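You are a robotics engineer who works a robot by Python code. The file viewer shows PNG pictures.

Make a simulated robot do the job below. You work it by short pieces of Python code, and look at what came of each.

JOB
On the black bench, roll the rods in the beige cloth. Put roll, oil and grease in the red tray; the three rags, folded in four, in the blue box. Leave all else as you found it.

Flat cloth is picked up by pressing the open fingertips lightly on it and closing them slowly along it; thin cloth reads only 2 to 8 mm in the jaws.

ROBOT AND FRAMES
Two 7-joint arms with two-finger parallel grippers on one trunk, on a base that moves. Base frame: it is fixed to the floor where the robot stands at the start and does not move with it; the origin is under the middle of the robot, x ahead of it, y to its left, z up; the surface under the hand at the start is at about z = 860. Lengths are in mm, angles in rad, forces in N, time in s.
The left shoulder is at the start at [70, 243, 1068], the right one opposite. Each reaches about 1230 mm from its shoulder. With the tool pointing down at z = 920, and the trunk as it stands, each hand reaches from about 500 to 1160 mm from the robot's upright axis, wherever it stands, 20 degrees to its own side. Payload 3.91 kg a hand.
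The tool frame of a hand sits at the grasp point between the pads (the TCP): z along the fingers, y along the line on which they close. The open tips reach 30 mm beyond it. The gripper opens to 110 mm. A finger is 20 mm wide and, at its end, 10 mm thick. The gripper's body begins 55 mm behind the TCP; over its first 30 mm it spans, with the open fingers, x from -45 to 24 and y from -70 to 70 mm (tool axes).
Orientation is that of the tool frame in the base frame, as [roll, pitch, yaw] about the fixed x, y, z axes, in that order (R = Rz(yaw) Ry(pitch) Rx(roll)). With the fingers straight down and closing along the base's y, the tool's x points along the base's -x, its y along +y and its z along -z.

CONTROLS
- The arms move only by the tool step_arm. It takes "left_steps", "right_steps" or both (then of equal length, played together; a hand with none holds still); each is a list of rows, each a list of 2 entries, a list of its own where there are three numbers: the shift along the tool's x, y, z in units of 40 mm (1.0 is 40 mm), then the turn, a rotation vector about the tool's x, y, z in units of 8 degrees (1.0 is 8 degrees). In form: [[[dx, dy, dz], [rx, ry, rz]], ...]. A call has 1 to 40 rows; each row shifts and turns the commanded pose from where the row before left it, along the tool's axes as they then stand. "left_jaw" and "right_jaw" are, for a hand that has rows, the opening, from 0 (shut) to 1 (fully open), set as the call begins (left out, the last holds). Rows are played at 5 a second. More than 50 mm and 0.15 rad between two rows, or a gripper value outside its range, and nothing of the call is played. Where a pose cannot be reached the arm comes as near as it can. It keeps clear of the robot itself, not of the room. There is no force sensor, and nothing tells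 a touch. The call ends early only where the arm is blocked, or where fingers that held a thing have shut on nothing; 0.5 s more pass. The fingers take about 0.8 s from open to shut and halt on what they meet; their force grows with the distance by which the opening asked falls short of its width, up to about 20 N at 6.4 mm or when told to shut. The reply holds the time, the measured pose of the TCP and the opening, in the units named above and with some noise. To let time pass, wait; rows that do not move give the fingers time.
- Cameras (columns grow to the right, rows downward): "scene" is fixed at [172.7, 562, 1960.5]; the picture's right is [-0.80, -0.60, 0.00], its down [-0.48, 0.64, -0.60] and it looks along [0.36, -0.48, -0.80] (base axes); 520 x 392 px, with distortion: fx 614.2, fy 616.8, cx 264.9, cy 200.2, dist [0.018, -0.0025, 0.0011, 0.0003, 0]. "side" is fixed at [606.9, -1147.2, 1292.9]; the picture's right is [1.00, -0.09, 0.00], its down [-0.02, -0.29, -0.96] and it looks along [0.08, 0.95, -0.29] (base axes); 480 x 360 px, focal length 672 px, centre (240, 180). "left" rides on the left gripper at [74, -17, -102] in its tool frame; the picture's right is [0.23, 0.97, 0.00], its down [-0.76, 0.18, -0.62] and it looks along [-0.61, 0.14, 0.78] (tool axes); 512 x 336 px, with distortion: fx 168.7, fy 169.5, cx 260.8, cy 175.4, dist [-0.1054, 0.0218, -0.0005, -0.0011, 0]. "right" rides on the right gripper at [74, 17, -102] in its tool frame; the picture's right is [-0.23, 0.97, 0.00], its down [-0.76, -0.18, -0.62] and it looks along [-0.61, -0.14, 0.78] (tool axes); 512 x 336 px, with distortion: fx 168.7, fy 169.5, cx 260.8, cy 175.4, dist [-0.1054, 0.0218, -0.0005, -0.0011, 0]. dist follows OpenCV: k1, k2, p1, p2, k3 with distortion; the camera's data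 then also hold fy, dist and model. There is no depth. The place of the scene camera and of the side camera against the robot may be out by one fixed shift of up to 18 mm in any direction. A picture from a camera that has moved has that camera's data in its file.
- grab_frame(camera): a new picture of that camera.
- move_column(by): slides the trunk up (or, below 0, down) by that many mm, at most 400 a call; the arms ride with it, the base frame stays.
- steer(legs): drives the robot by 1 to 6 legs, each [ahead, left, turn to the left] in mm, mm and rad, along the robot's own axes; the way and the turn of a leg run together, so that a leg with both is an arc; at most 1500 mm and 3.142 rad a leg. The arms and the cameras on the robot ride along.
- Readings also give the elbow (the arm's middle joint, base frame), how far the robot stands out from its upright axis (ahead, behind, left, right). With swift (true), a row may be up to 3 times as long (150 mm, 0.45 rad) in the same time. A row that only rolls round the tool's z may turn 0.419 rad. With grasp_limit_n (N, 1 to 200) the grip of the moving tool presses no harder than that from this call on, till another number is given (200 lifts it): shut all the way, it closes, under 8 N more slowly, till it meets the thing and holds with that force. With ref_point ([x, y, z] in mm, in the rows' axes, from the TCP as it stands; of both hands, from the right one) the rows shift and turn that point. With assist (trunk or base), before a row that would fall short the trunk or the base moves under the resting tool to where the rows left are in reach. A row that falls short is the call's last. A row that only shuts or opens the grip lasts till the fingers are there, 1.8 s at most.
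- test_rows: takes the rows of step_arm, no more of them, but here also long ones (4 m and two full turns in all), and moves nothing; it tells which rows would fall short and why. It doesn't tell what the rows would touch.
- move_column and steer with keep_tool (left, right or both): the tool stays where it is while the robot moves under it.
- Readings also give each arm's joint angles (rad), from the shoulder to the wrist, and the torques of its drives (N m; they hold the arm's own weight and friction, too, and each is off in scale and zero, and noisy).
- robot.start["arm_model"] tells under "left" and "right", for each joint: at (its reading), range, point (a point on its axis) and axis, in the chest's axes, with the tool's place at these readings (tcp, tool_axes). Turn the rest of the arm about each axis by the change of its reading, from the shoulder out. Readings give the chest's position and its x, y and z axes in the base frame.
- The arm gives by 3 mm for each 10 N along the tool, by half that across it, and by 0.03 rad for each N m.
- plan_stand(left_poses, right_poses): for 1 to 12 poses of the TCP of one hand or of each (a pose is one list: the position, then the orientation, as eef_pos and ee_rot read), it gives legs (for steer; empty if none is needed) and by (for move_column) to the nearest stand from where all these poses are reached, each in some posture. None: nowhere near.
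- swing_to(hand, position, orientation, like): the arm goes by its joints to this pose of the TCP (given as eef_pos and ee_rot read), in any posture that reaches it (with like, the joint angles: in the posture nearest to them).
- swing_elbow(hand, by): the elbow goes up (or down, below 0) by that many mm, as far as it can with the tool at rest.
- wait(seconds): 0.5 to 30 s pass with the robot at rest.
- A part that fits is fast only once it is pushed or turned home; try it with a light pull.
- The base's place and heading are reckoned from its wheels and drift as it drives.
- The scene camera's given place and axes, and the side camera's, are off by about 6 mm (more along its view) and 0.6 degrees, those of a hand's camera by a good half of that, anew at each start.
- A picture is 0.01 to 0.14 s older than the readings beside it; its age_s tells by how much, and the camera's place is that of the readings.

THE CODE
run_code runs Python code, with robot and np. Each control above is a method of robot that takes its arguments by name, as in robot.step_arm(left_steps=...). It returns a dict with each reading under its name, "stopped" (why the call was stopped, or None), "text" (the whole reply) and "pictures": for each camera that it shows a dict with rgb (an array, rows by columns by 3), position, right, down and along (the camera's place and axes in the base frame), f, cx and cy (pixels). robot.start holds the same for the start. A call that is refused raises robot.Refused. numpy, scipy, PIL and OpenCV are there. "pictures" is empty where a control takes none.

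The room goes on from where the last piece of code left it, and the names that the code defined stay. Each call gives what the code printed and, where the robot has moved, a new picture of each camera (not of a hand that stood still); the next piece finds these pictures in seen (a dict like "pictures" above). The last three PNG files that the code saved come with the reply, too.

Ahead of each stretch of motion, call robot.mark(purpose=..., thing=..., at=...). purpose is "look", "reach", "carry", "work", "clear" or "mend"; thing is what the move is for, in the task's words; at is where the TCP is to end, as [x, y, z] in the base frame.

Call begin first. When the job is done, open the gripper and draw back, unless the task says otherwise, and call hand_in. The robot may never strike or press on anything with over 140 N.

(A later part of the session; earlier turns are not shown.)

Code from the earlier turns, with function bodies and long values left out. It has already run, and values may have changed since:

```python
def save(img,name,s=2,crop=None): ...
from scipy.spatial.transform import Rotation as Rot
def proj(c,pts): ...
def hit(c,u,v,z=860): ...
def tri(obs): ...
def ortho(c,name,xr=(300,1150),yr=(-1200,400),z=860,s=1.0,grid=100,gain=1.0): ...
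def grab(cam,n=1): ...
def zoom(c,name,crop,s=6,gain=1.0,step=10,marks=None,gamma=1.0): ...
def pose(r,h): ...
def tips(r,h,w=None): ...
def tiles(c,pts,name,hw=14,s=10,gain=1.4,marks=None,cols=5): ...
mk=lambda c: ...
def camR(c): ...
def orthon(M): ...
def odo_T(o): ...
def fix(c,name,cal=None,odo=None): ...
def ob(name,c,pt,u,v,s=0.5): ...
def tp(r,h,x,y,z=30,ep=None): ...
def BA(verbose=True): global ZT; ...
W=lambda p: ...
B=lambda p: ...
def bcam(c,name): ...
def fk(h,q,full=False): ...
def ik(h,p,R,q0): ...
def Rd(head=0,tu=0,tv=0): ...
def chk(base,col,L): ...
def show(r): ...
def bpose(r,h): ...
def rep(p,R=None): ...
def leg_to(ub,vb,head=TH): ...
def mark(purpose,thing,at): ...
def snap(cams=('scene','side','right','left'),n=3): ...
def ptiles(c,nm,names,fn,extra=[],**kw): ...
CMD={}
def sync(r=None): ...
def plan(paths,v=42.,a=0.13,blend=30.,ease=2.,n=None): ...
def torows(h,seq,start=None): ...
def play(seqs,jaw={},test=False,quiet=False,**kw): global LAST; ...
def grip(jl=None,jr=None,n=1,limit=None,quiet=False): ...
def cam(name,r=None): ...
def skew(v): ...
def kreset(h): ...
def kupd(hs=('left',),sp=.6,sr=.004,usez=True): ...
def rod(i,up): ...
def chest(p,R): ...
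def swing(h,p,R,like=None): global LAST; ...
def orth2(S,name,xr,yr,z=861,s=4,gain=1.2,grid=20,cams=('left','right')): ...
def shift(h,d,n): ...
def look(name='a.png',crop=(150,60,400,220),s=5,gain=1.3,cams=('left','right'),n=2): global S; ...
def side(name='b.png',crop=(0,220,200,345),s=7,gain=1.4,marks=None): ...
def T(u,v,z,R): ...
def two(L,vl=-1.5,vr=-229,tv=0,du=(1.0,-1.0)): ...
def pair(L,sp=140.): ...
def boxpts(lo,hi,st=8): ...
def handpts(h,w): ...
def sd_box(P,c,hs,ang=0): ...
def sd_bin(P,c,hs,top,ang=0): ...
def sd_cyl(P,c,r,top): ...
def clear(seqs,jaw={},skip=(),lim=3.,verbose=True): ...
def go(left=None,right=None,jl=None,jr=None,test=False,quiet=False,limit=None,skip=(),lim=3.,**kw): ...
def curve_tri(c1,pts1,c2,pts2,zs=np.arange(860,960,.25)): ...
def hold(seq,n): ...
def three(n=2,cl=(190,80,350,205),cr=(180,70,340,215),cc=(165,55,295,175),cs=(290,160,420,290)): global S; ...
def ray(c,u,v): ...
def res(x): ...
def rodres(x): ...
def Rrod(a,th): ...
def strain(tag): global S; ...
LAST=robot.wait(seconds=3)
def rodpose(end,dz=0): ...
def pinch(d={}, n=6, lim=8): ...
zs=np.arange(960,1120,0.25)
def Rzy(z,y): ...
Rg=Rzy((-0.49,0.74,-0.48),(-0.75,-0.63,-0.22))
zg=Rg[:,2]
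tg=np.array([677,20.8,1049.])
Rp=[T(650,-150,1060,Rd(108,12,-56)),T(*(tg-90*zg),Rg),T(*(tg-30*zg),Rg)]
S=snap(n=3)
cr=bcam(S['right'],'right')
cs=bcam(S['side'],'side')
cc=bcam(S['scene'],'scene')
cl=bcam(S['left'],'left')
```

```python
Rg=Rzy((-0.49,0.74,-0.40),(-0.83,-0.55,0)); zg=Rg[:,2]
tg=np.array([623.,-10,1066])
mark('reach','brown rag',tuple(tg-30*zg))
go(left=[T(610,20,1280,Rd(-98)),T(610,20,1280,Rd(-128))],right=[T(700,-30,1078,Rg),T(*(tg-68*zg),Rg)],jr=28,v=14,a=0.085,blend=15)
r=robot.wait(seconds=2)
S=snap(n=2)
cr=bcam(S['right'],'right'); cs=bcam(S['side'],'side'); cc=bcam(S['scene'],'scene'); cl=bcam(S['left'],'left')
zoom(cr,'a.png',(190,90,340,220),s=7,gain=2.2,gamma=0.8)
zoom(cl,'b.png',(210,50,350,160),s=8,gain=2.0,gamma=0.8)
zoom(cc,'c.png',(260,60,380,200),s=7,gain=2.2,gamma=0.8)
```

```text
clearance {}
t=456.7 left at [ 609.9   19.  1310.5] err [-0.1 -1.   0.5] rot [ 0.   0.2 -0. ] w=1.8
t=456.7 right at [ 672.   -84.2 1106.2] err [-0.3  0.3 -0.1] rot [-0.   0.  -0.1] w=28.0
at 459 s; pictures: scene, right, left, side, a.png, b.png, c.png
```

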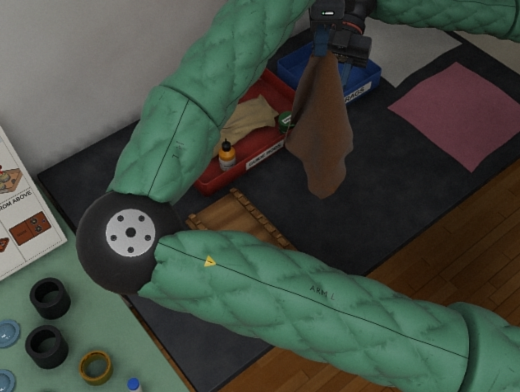

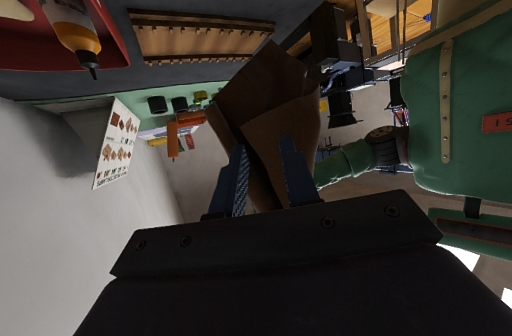

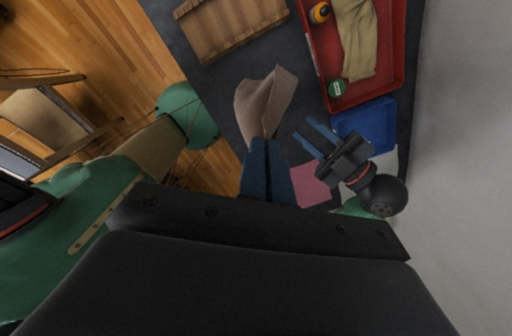

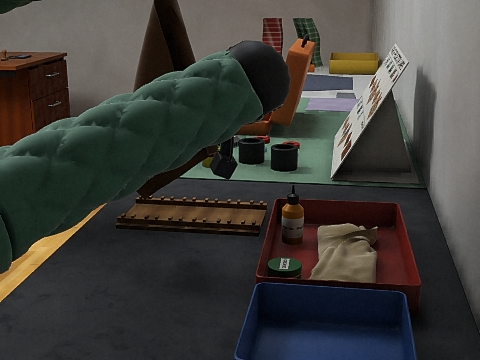

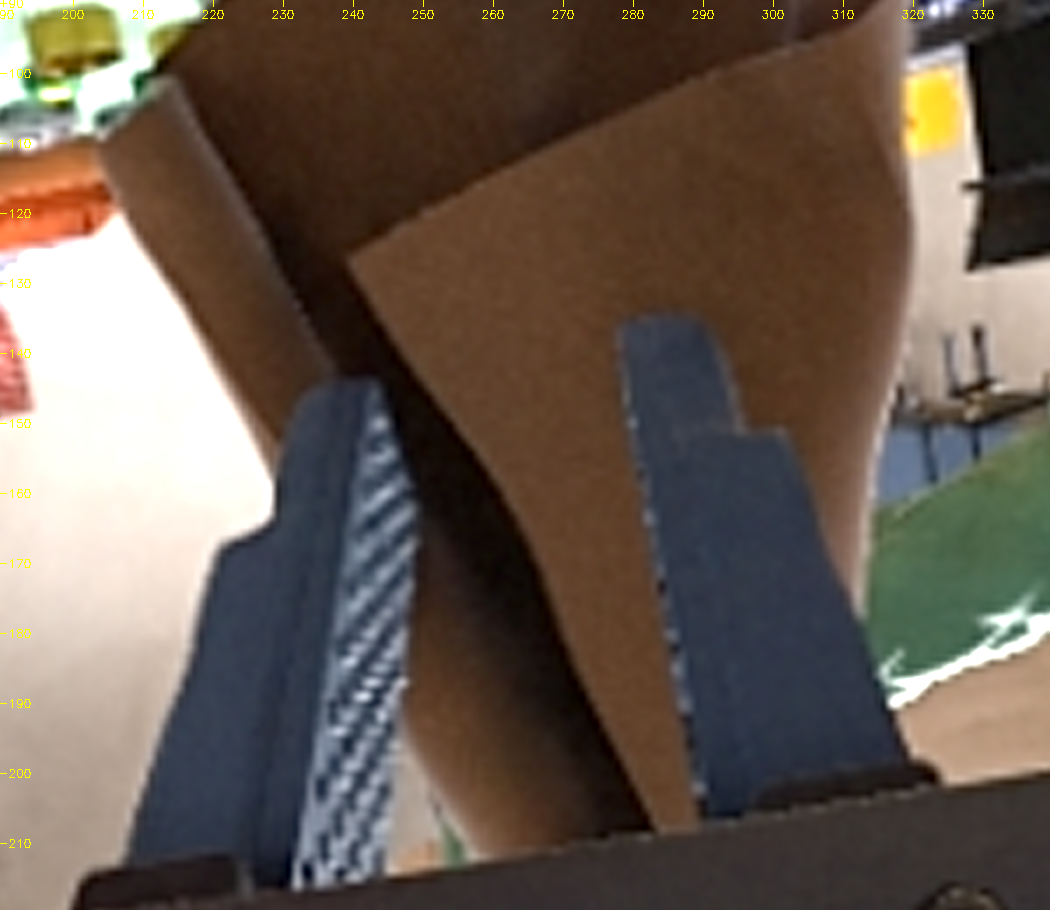

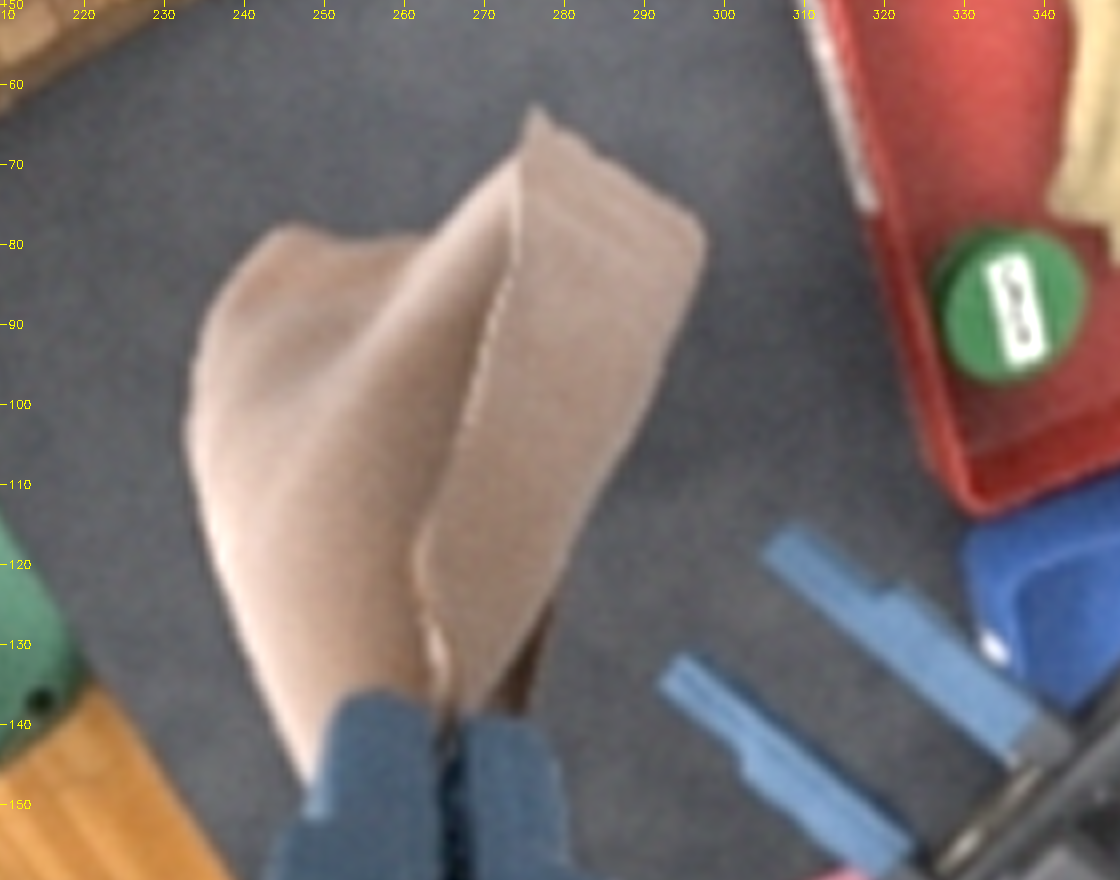

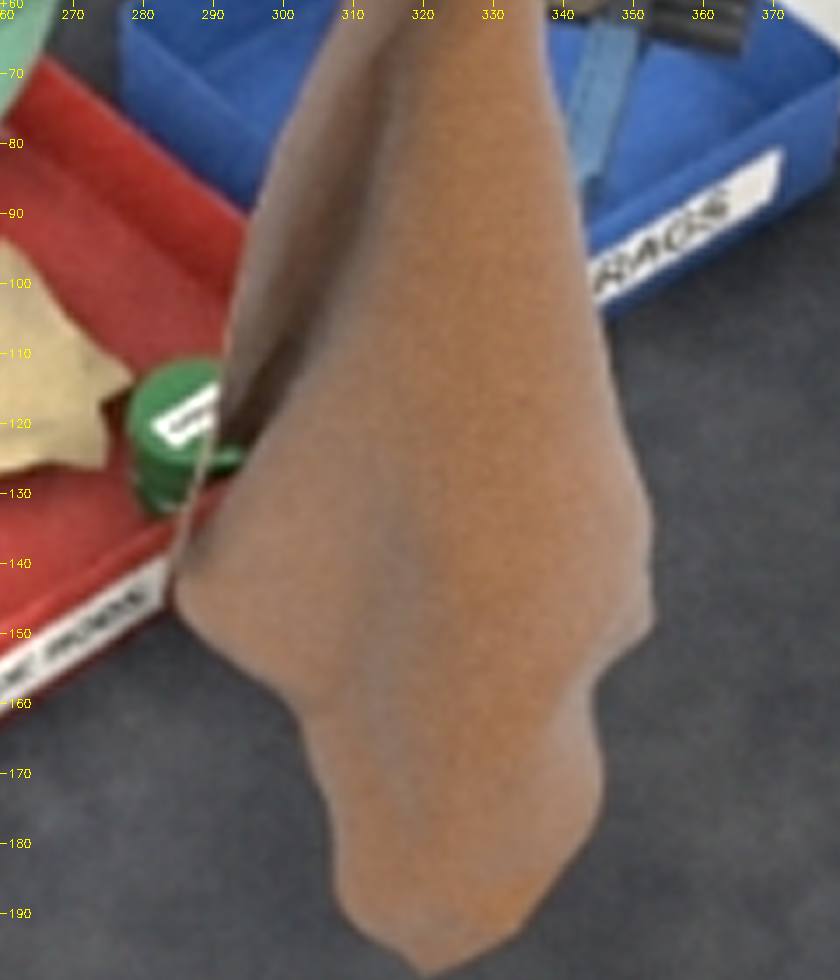

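```python
print(cr['position'], proj(cr,np.array([651,-11,1060.])), proj(cl,np.array([651,-11,1060.])))
print(tri([(cr,239.5,126.5),(cl,279,122)]), tri([(cr,239.5,126.5),(cl,280,118)]))
print('P3',tri([(cr,203.5,110),(cl,298,79)]))
o=np.array(cr['position']); 
d=hit(cr,239.5,126.5,1000)-o; d/=np.linalg.norm(d)
for t in range(120,200,10):
    p=o+d*t; print(t,p.round(1),np.round(proj(cl,p),1),round(np.linalg.norm(p-[610,19,1280]),1),np.round(proj(cs,p),1))
```

```text
[ 724.9 -190.  1080.6] [240.3 118.6] [287.6  97.4]
(array([ 639.3,  -36.1, 1073.9]), [23.33087089542203, 23.330870895422116]) (array([ 641. ,  -31.2, 1072.6]), [19.859200457183178, 19.85920045718322])
P3 (array([ 683.1,    9.3, 1041.5]), [0.5068708760645955, 0.5068708760645609])
120 [ 680.8  -78.7 1072.9] [312.5 123.9] 239.7 [204.4 142.5]
130 [ 677.1  -69.4 1072.2] [309.6 120.6] 235.6 [203.2 141.4]
140 [ 673.5  -60.1 1071.6] [306.6 117.1] 231.8 [202.1 140.2]
150 [ 669.8  -50.8 1070.9] [303.5 113.6] 228.4 [200.9 139.1]
160 [ 666.1  -41.6 1070.3] [300.4 110.1] 225.4 [199.8 137.9]
170 [ 662.4  -32.3 1069.6] [297.2 106.4] 222.8 [198.7 136.8]
180 [ 658.8  -23.  1069. ] [293.9 102.7] 220.6 [197.7 135.8]
190 [ 655.1  -13.7 1068.3] [290.6  99. ] 218.9 [196.6 134.7]
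at 459 s; pictures: none, as the robot has not moved
```

```python
for k in range(3):
    r=robot.wait(seconds=1.5)
    S=snap(cams=('right','left'),n=1)
    cr=bcam(S['right'],'right'); cl=bcam(S['left'],'left')
    zoom(cr,'abc'[k]+'.png',(180,60,340,200),s=5,gain=2.4,gamma=0.8)
```

```text
at 464 s; pictures: scene, side, a.png, b.png, c.png
```

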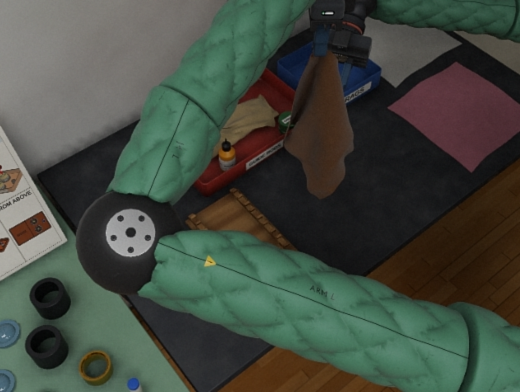

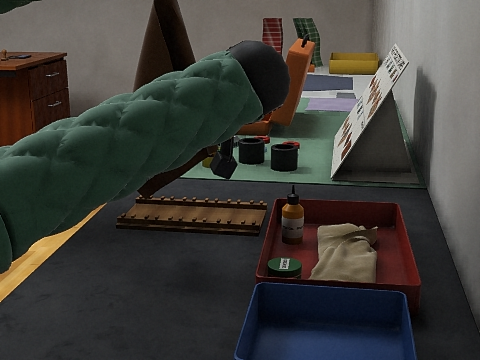

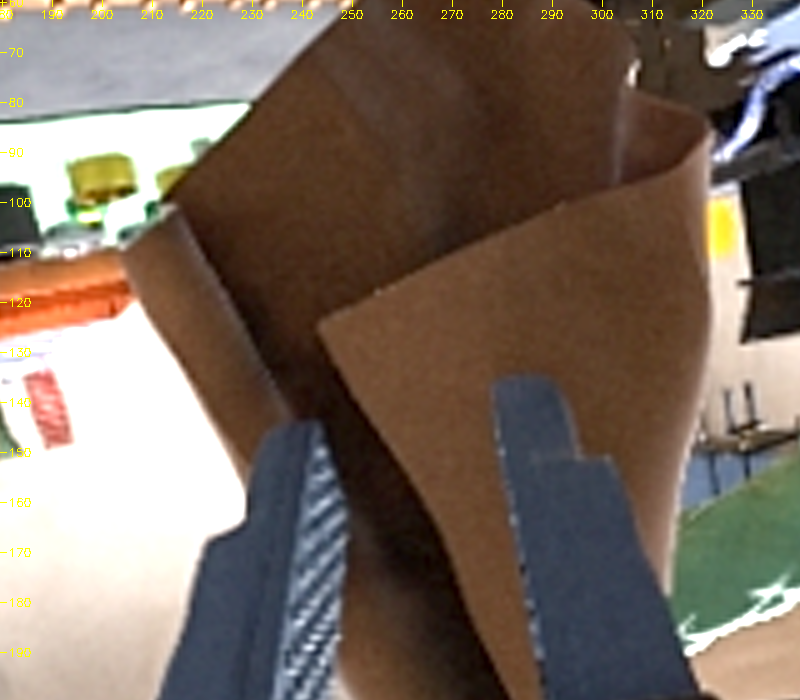

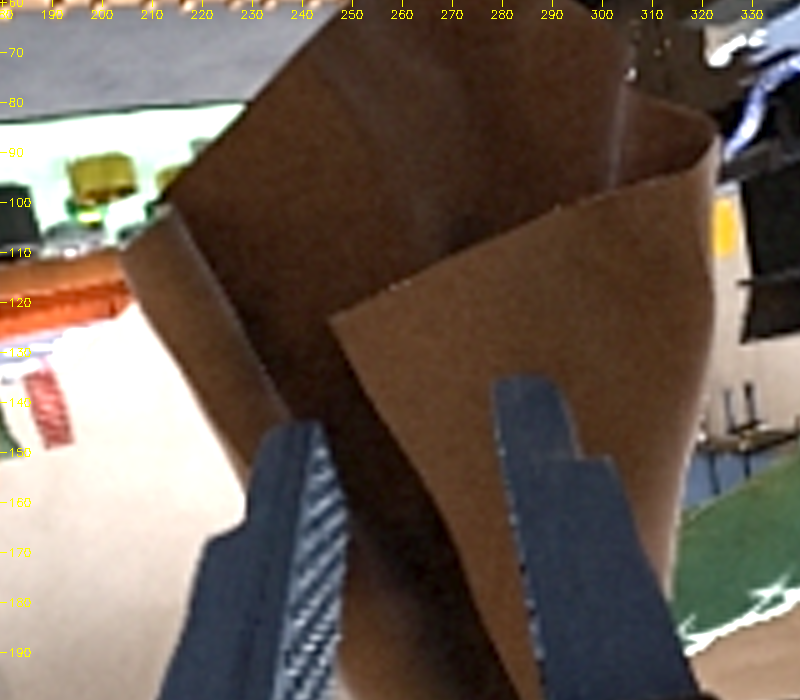

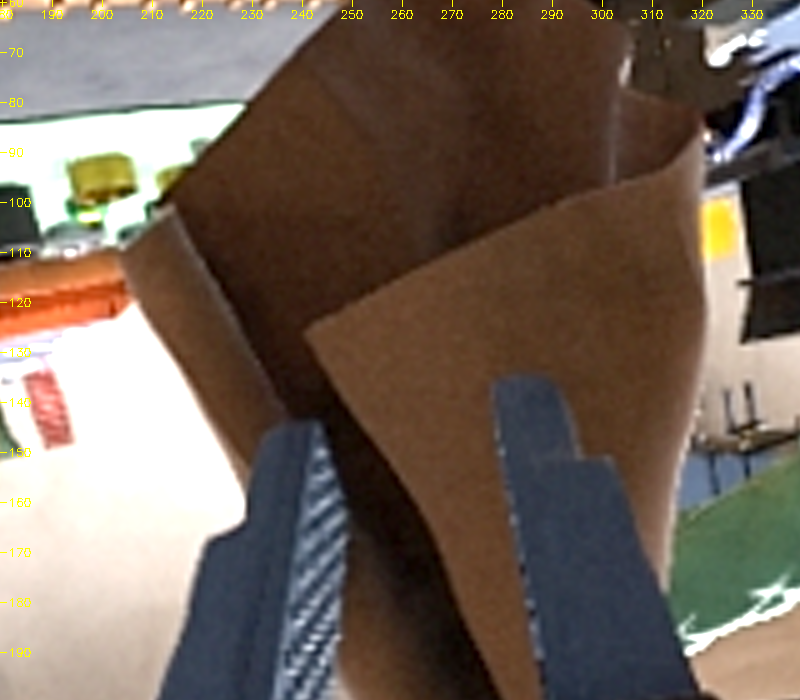

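```python
C2=np.array([649.,-6,1066])
def appr(hd,el):
    zh=np.array([-np.cos(np.radians(hd)),np.sin(np.radians(hd)),0]); z=zh*np.cos(np.radians(el))+np.array([0,0,-np.sin(np.radians(el))])
    y=np.array([-zh[1],zh[0],0])
    return Rzy(z,y)
print(np.round(appr(56,24),2)); print(np.round(Rg,2))
print(LAST['right_joint angles']); print([j['range'] for j in robot.start['arm_model']['right']['joints']] if 'joints' in robot.start['arm_model']['right'] else robot.start['arm_model']['right'].keys())
for hd,el in ((25,25),(20,32),(10,35),(0,40)):
    Rt=appr(hd,el); z=Rt[:,2]
    print(hd,el)
    go(right=[T(*(C2-45*z),Rt),T(*(C2+15*z),Rt)],v=25,test=True)
```

```text
[[ 0.2 -0.8 -0.5]
 [-0.3 -0.6  0.8]
 [-0.9 -0.  -0.4]]
[[ 0.2 -0.8 -0.5]
 [-0.3 -0.6  0.8]
 [-0.9 -0.  -0.4]]
[1.269, 0.597, -1.197, 1.674, 2.379, -1.295, -1.194]
dict_keys(['at', 'range', 'point', 'axis', 'slides', 'tcp', 'tool_axes'])
25 25
clearance {}
9 rows: every row is in reach
20 32
clearance {}
9 rows: every row is in reach
10 35
clearance {}
11 rows: every row is in reach
0 40
clearance {}
12 rows: every row is in reach
at 464 s; pictures: scene, side
```

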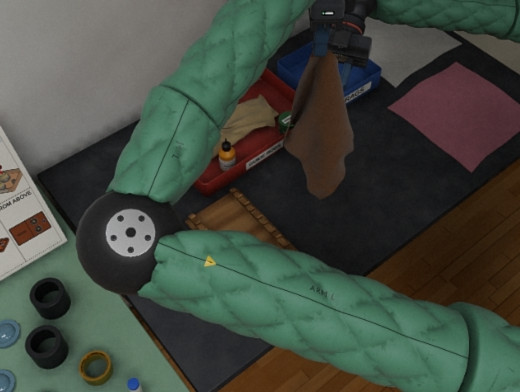

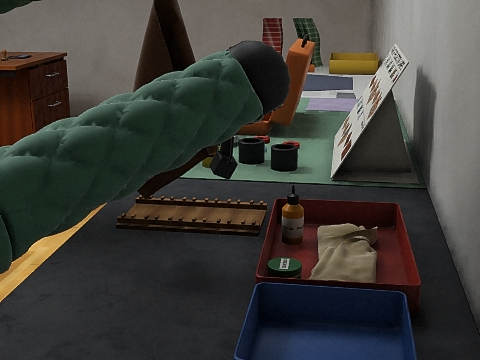

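```python
cr_old=cr
Rt=appr(20,30); z=Rt[:,2]; nl=-Rt[:,1]
mark('reach','brown rag',tuple(C2-15*z))
go(right=[T(*(C2-42*z-9*nl),Rt)],v=14,a=0.1)
S=snap(cams=('right','left','side'),n=1)
cr=bcam(S['right'],'right'); cl=bcam(S['left'],'left'); cs=bcam(S['side'],'side')
zoom(cr,'a.png',(200,80,330,210),s=8,gain=2.4,gamma=0.8)
zoom(cl,'b.png',(230,50,350,160),s=8,gain=2.0,gamma=0.8)
print(proj(cr,C2))
```

```text
clearance {}
t=465.9 right at [ 704.3  -35.  1101.7] err [-0.2  0.7 -0.3] rot [-0.   0.  -0.2] w=28.0
[255.3 131.2]
at 466 s; pictures: scene, right, side, a.png, b.png
```

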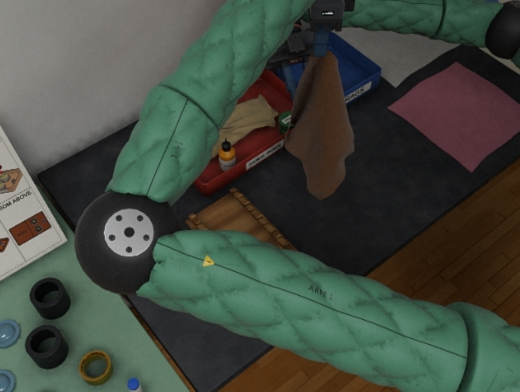

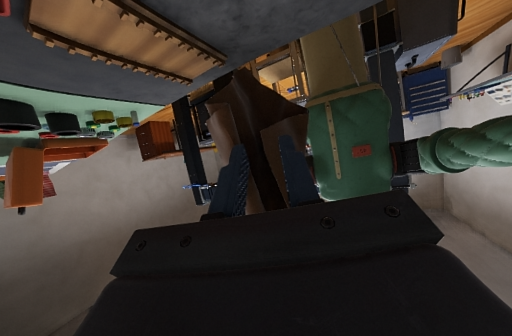

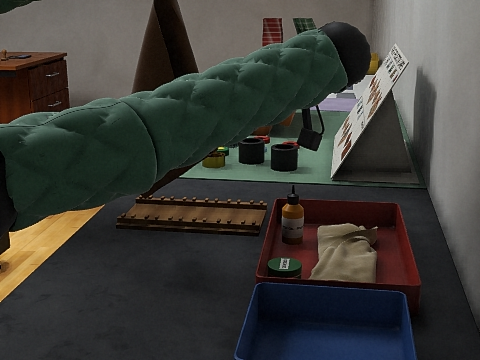

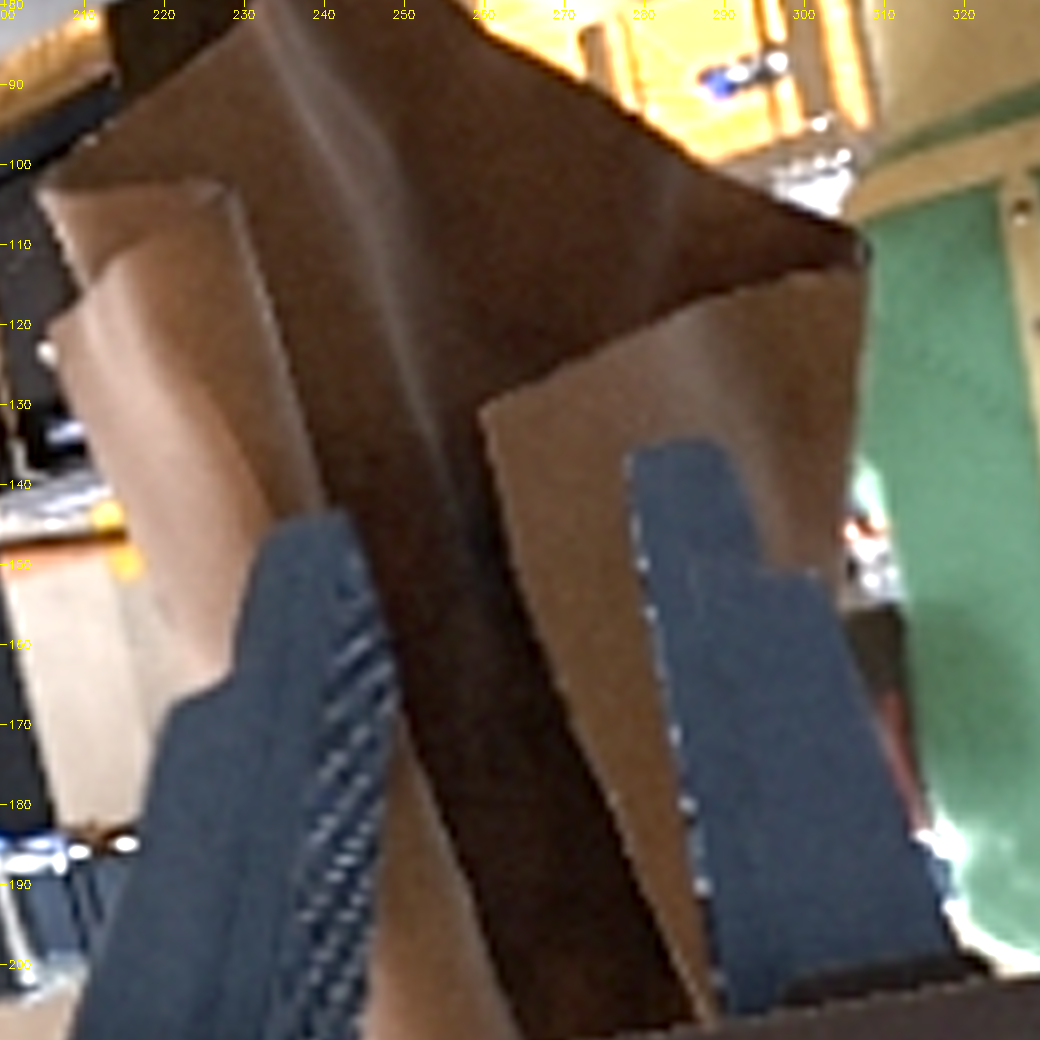

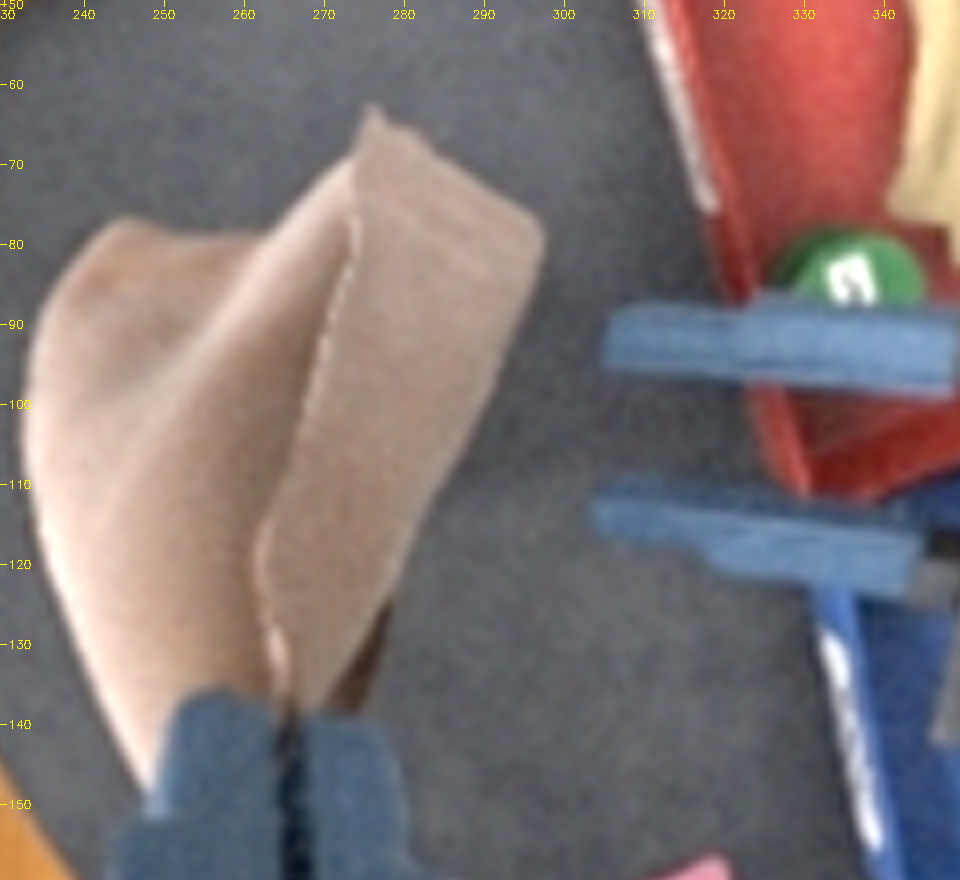

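```python
C2,e=tri([(cr_old,242.5,124.5),(cr,259,130.5)]); print(C2,e)
up=np.array([610,19,1280])-C2; up/=np.linalg.norm(up)
tg=C2+8*up+20*z-7*nl
print(tg)
go(right=[T(*tg,Rt)],v=14)
S=snap(cams=('right',),n=1); cr=bcam(S['right'],'right')
zoom(cr,'a.png',(200,90,330,210),s=8,gain=2.4,gamma=0.8)
```

```text
[ 649.9  -10.9 1066.5] [0.08976331428205933, 0.08976331428196273]
[ 629.8  -10.5 1064.3]
clearance {}
t=467.6 right at [ 653.6  -18.1 1079.7] err [-0.6  1.2  0.4] rot [-0.1  0.  -0.2] w=28.0
at 468 s; pictures: scene, right, side, a.png
```

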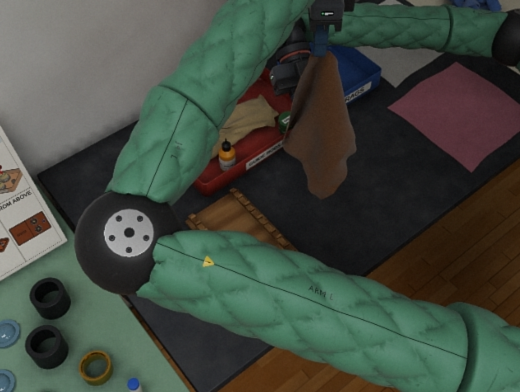

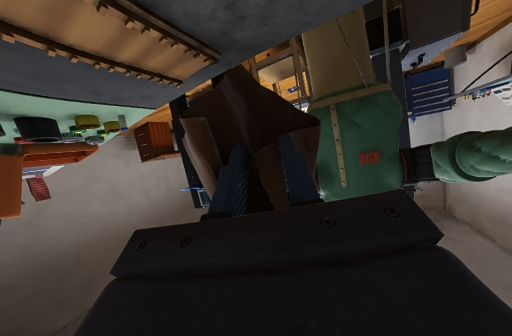

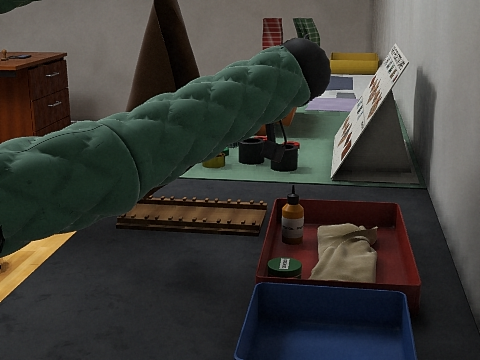

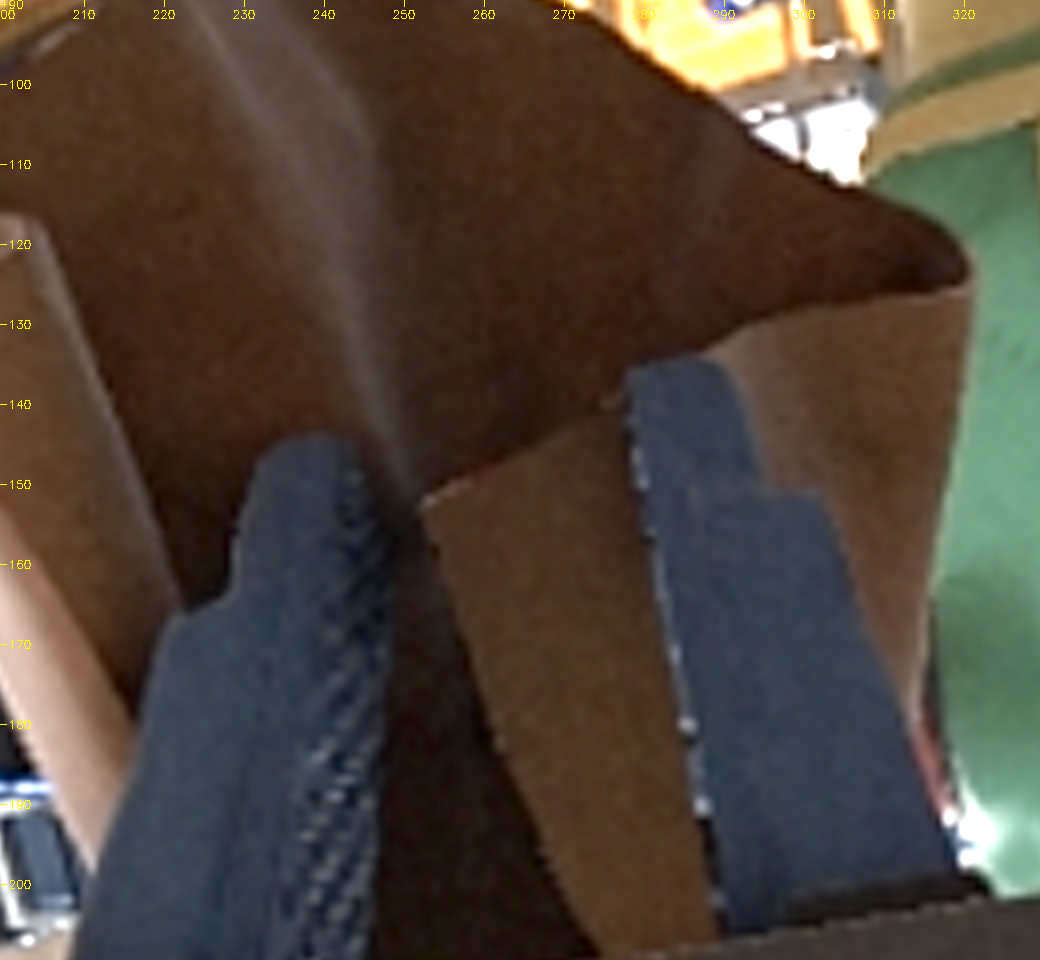

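```python
sq=hold(shift('right',3*z+2*nl,2),2)
play({'right':sq},jaw={'right':0},grasp_limit_n=200)
S=snap(cams=('right',),n=1); cr=bcam(S['right'],'right')
zoom(cr,'a.png',(200,90,330,210),s=8,gain=2.4,gamma=0.8)
```

```text
t=469.1 right at [ 652.3  -15.2 1078. ] err [-0.2  1.3  0.2] rot [-0.2  0.  -0.2] w=2.0
at 469 s; pictures: scene, right, side, a.png
```

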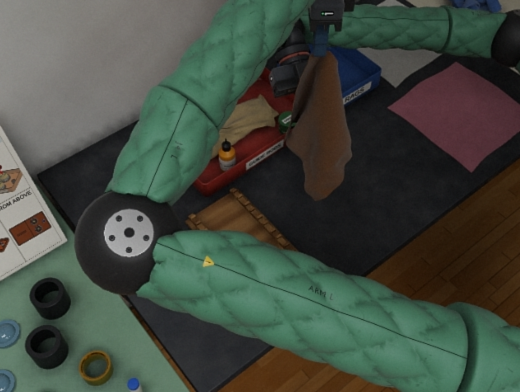

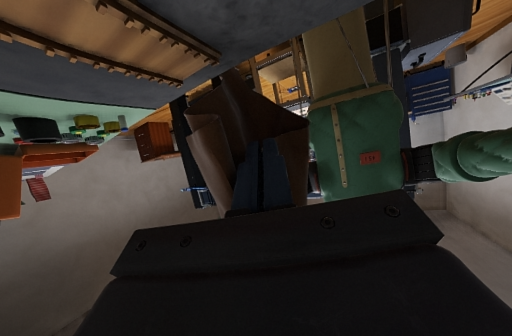

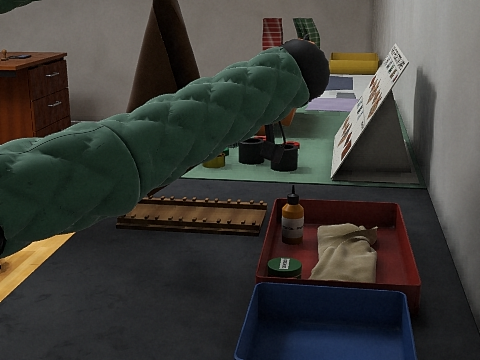

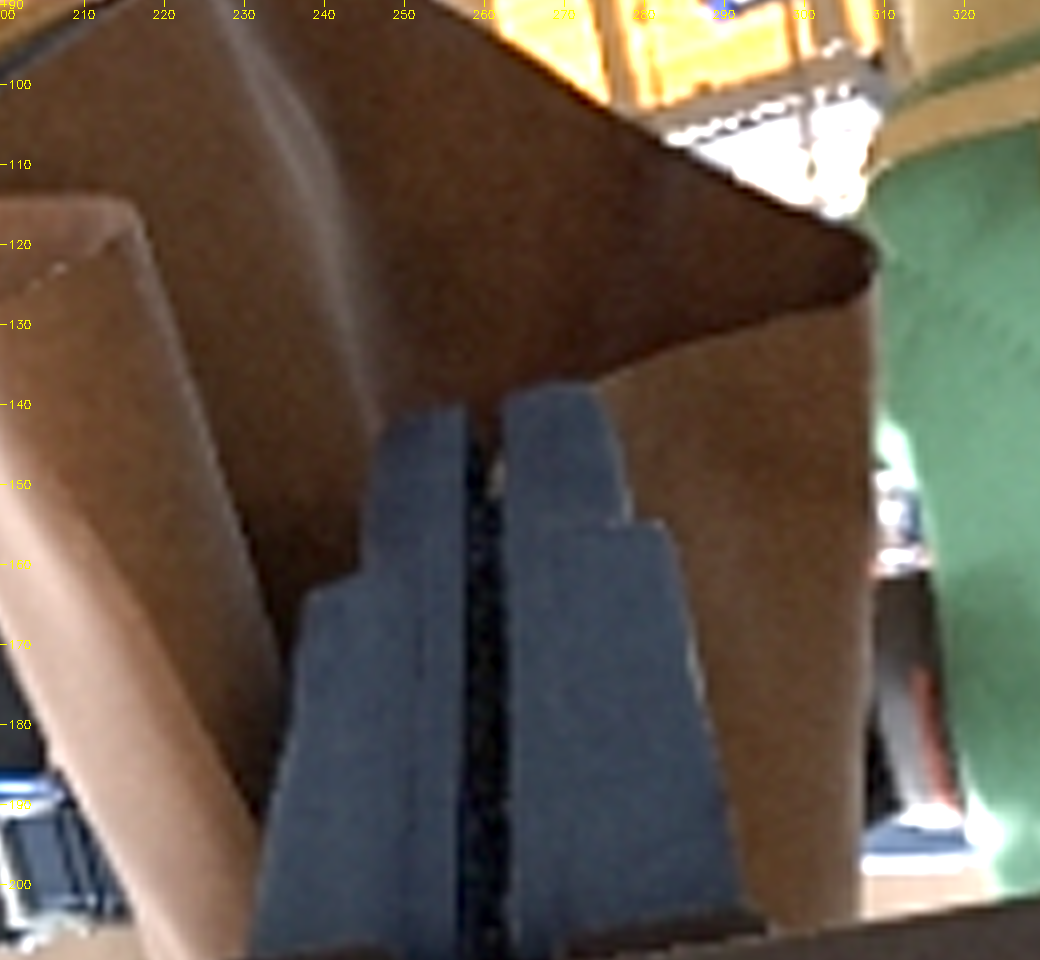

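```python
def tip(h):
    p,R=CMD[h]; return p+30*R[:,2]
print(tip('left'),tip('right'))
from scipy.spatial.transform import Slerp
def sl(Ra,Rb,t): return Slerp([0,1],Rot.from_matrix([Ra,Rb]))([t]).as_matrix()[0]
a0,b0=tip('left'),tip('right'); m0=(a0+b0)/2; e0=(a0-b0); L0=np.linalg.norm(e0); e0/=L0
m1=np.array([520,-90,1165.]); e1=np.array([0,1,0.]); L1=226
RLa=Rd(-90,5,0); RRa=Rd(90,5,0)
Lp=[];Rp=[]
for t in (0.2,0.4,0.6,0.8,1.0):
    om=np.arccos(e0@e1); e=(np.sin((1-t)*om)*e0+np.sin(t*om)*e1)/np.sin(om)
    m=m0+(m1-m0)*t+np.array([0,0,25*np.sin(np.pi*t)]); L_=L0+(L1-L0)*t
    Lp.append(T(*(m+e*L_/2),sl(CMD['left'][1],RLa,t))); Rp.append(T(*(m-e*L_/2),sl(CMD['right'][1],RRa,t)))
mark('work','brown rag',(522,-203,1195))
go(left=Lp,right=Rp,v=26,a=0.12,test=True)
```

```text
[ 610.   20. 1280.] [ 628.1   -7.7 1062.8]
clearance {}
15 rows: every row is in reach
at 470 s; pictures: scene, side
```

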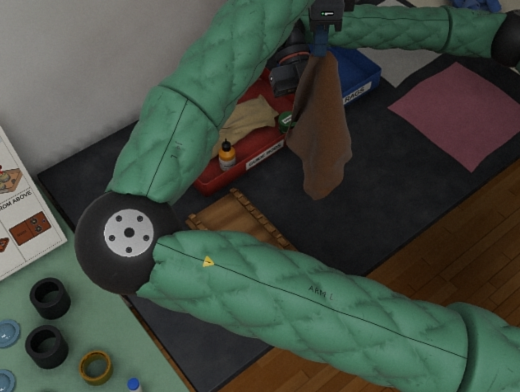

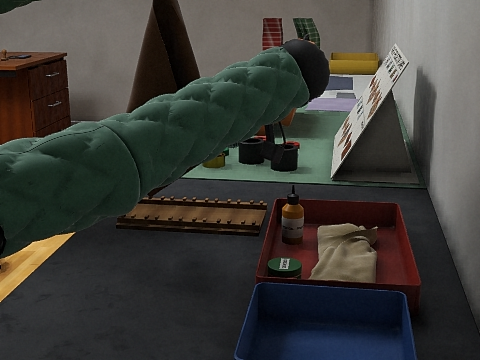

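```python
go(left=Lp,right=Rp,v=26,a=0.12)
S=snap(n=1)
cr=bcam(S['right'],'right'); cs=bcam(S['side'],'side'); cc=bcam(S['scene'],'scene'); cl=bcam(S['left'],'left')
zoom(cc,'c.png',(300,60,480,250),s=5,gain=2.0,gamma=0.8)
zoom(cs,'b.png',(0,40,220,270),s=4,gain=2.0,gamma=0.8)
```

```text
clearance {}
t=472.9 left at [ 522.6   22.4 1195.7] err [-0.  -0.6  0.8] rot [0.1 0.3 0.1] w=1.8
t=472.9 right at [ 522.3 -202.8 1194. ] err [-0.3  0.2 -0.9] rot [0.4 0.  0.1] w=2.0
at 474 s; pictures: scene, right, left, side, c.png, b.png
```

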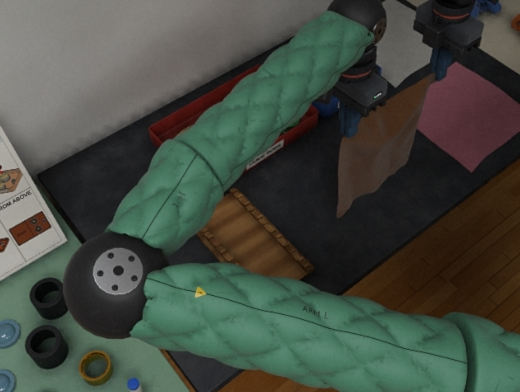

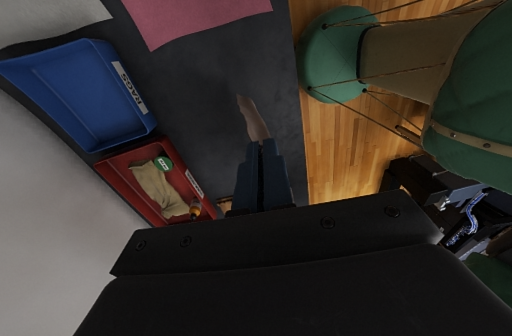

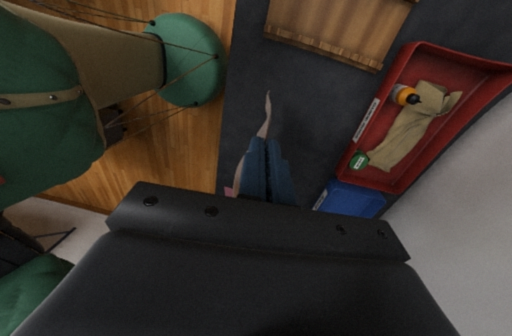

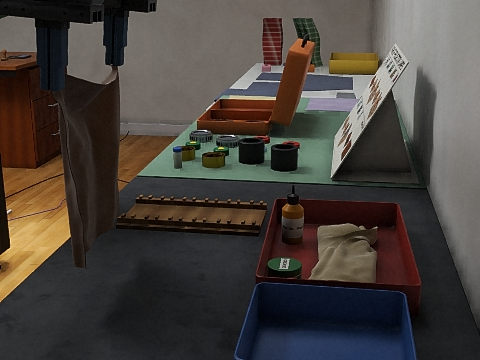

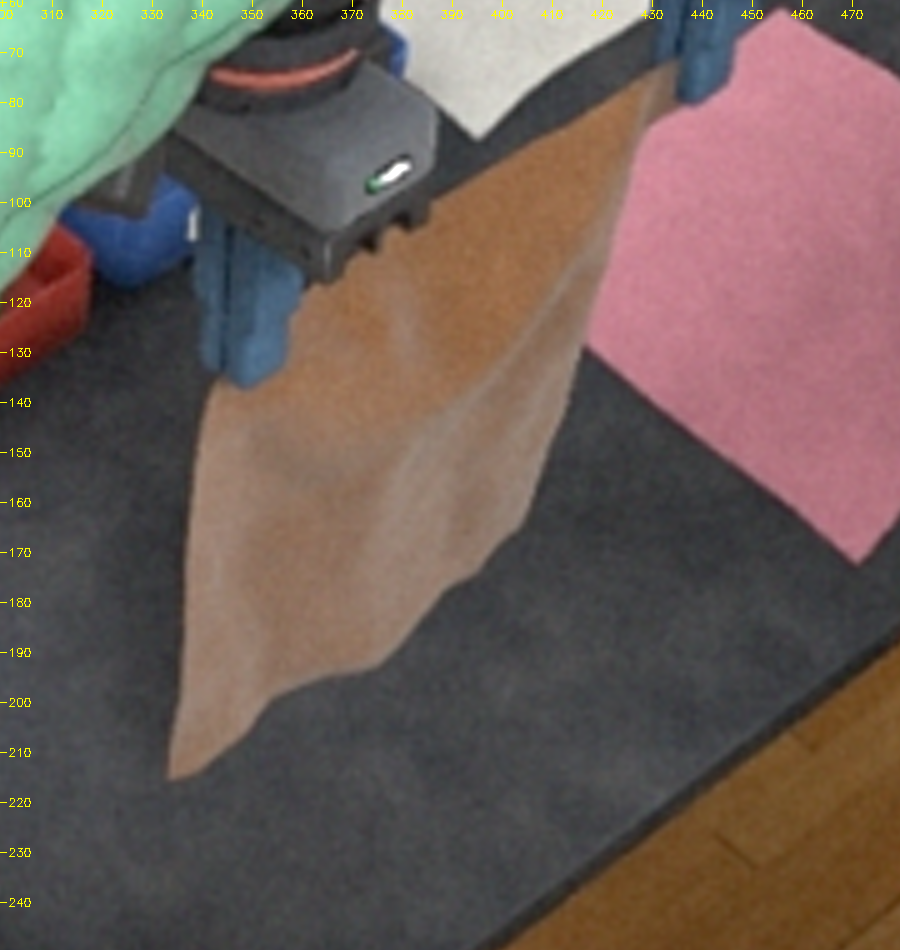

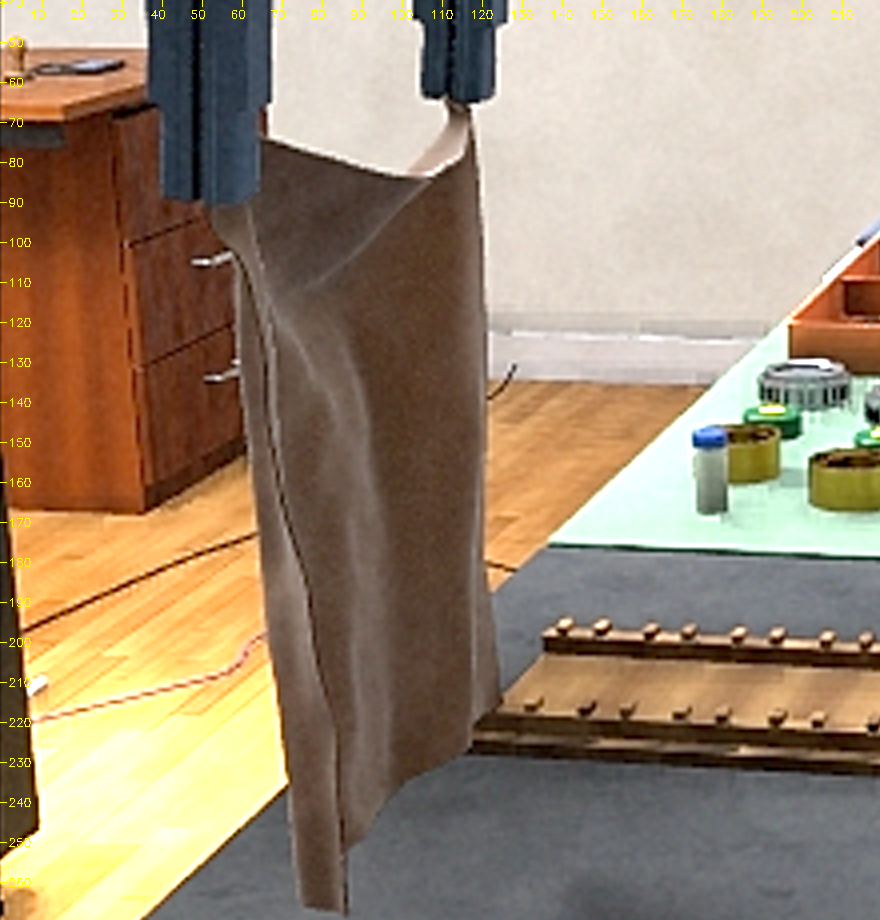

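```python
def both(L,vl,vr,tv=0):
    Lp=[T(u,vl,z,Rd(-90,t,tv)) for u,z,t in L]; Rp=[T(u,vr,z,Rd(90,t,-tv)) for u,z,t in L]
    return Lp,Rp
Lp,Rp=both([(455,1150,14),(435,1122,16),(470,1085,16),(545,1020,16),(640,940,16),(718,888,16)],27.5,-207.5)
mark('work','brown rag',(726,-207,917))
go(left=Lp,right=Rp,v=[26,18,20,22,22,20],blend=15,test=True)
go(left=Lp,right=Rp,v=[26,18,20,22,22,20],blend=15)
S=snap(n=3)
cr=bcam(S['right'],'right'); cs=bcam(S['side'],'side'); cc=bcam(S['scene'],'scene'); cl=bcam(S['left'],'left')
ortho(cc,'c.png',xr=(400,780),yr=(-280,100),z=861,s=2.6,grid=20,gain=1.6)
zoom(cs,'b.png',(0,170,280,345),s=4,gain=2.0,gamma=0.8)
```

```text
clearance {('left', 'tray'): (16.2, 23)}
24 rows: every row is in reach
clearance {('left', 'tray'): (16.2, 23)}
t=480.1 left at [725.5  27.1 916.7] err [-0.8 -0.4 -0.1] rot [ 0.1  0.1 -0. ] w=1.8
t=480.1 right at [ 725.7 -207.   916.2] err [-0.5  0.5 -0.6] rot [ 0.2 -0.1  0. ] w=2.0
at 480 s; pictures: scene, right, left, side, c.png, b.png
```

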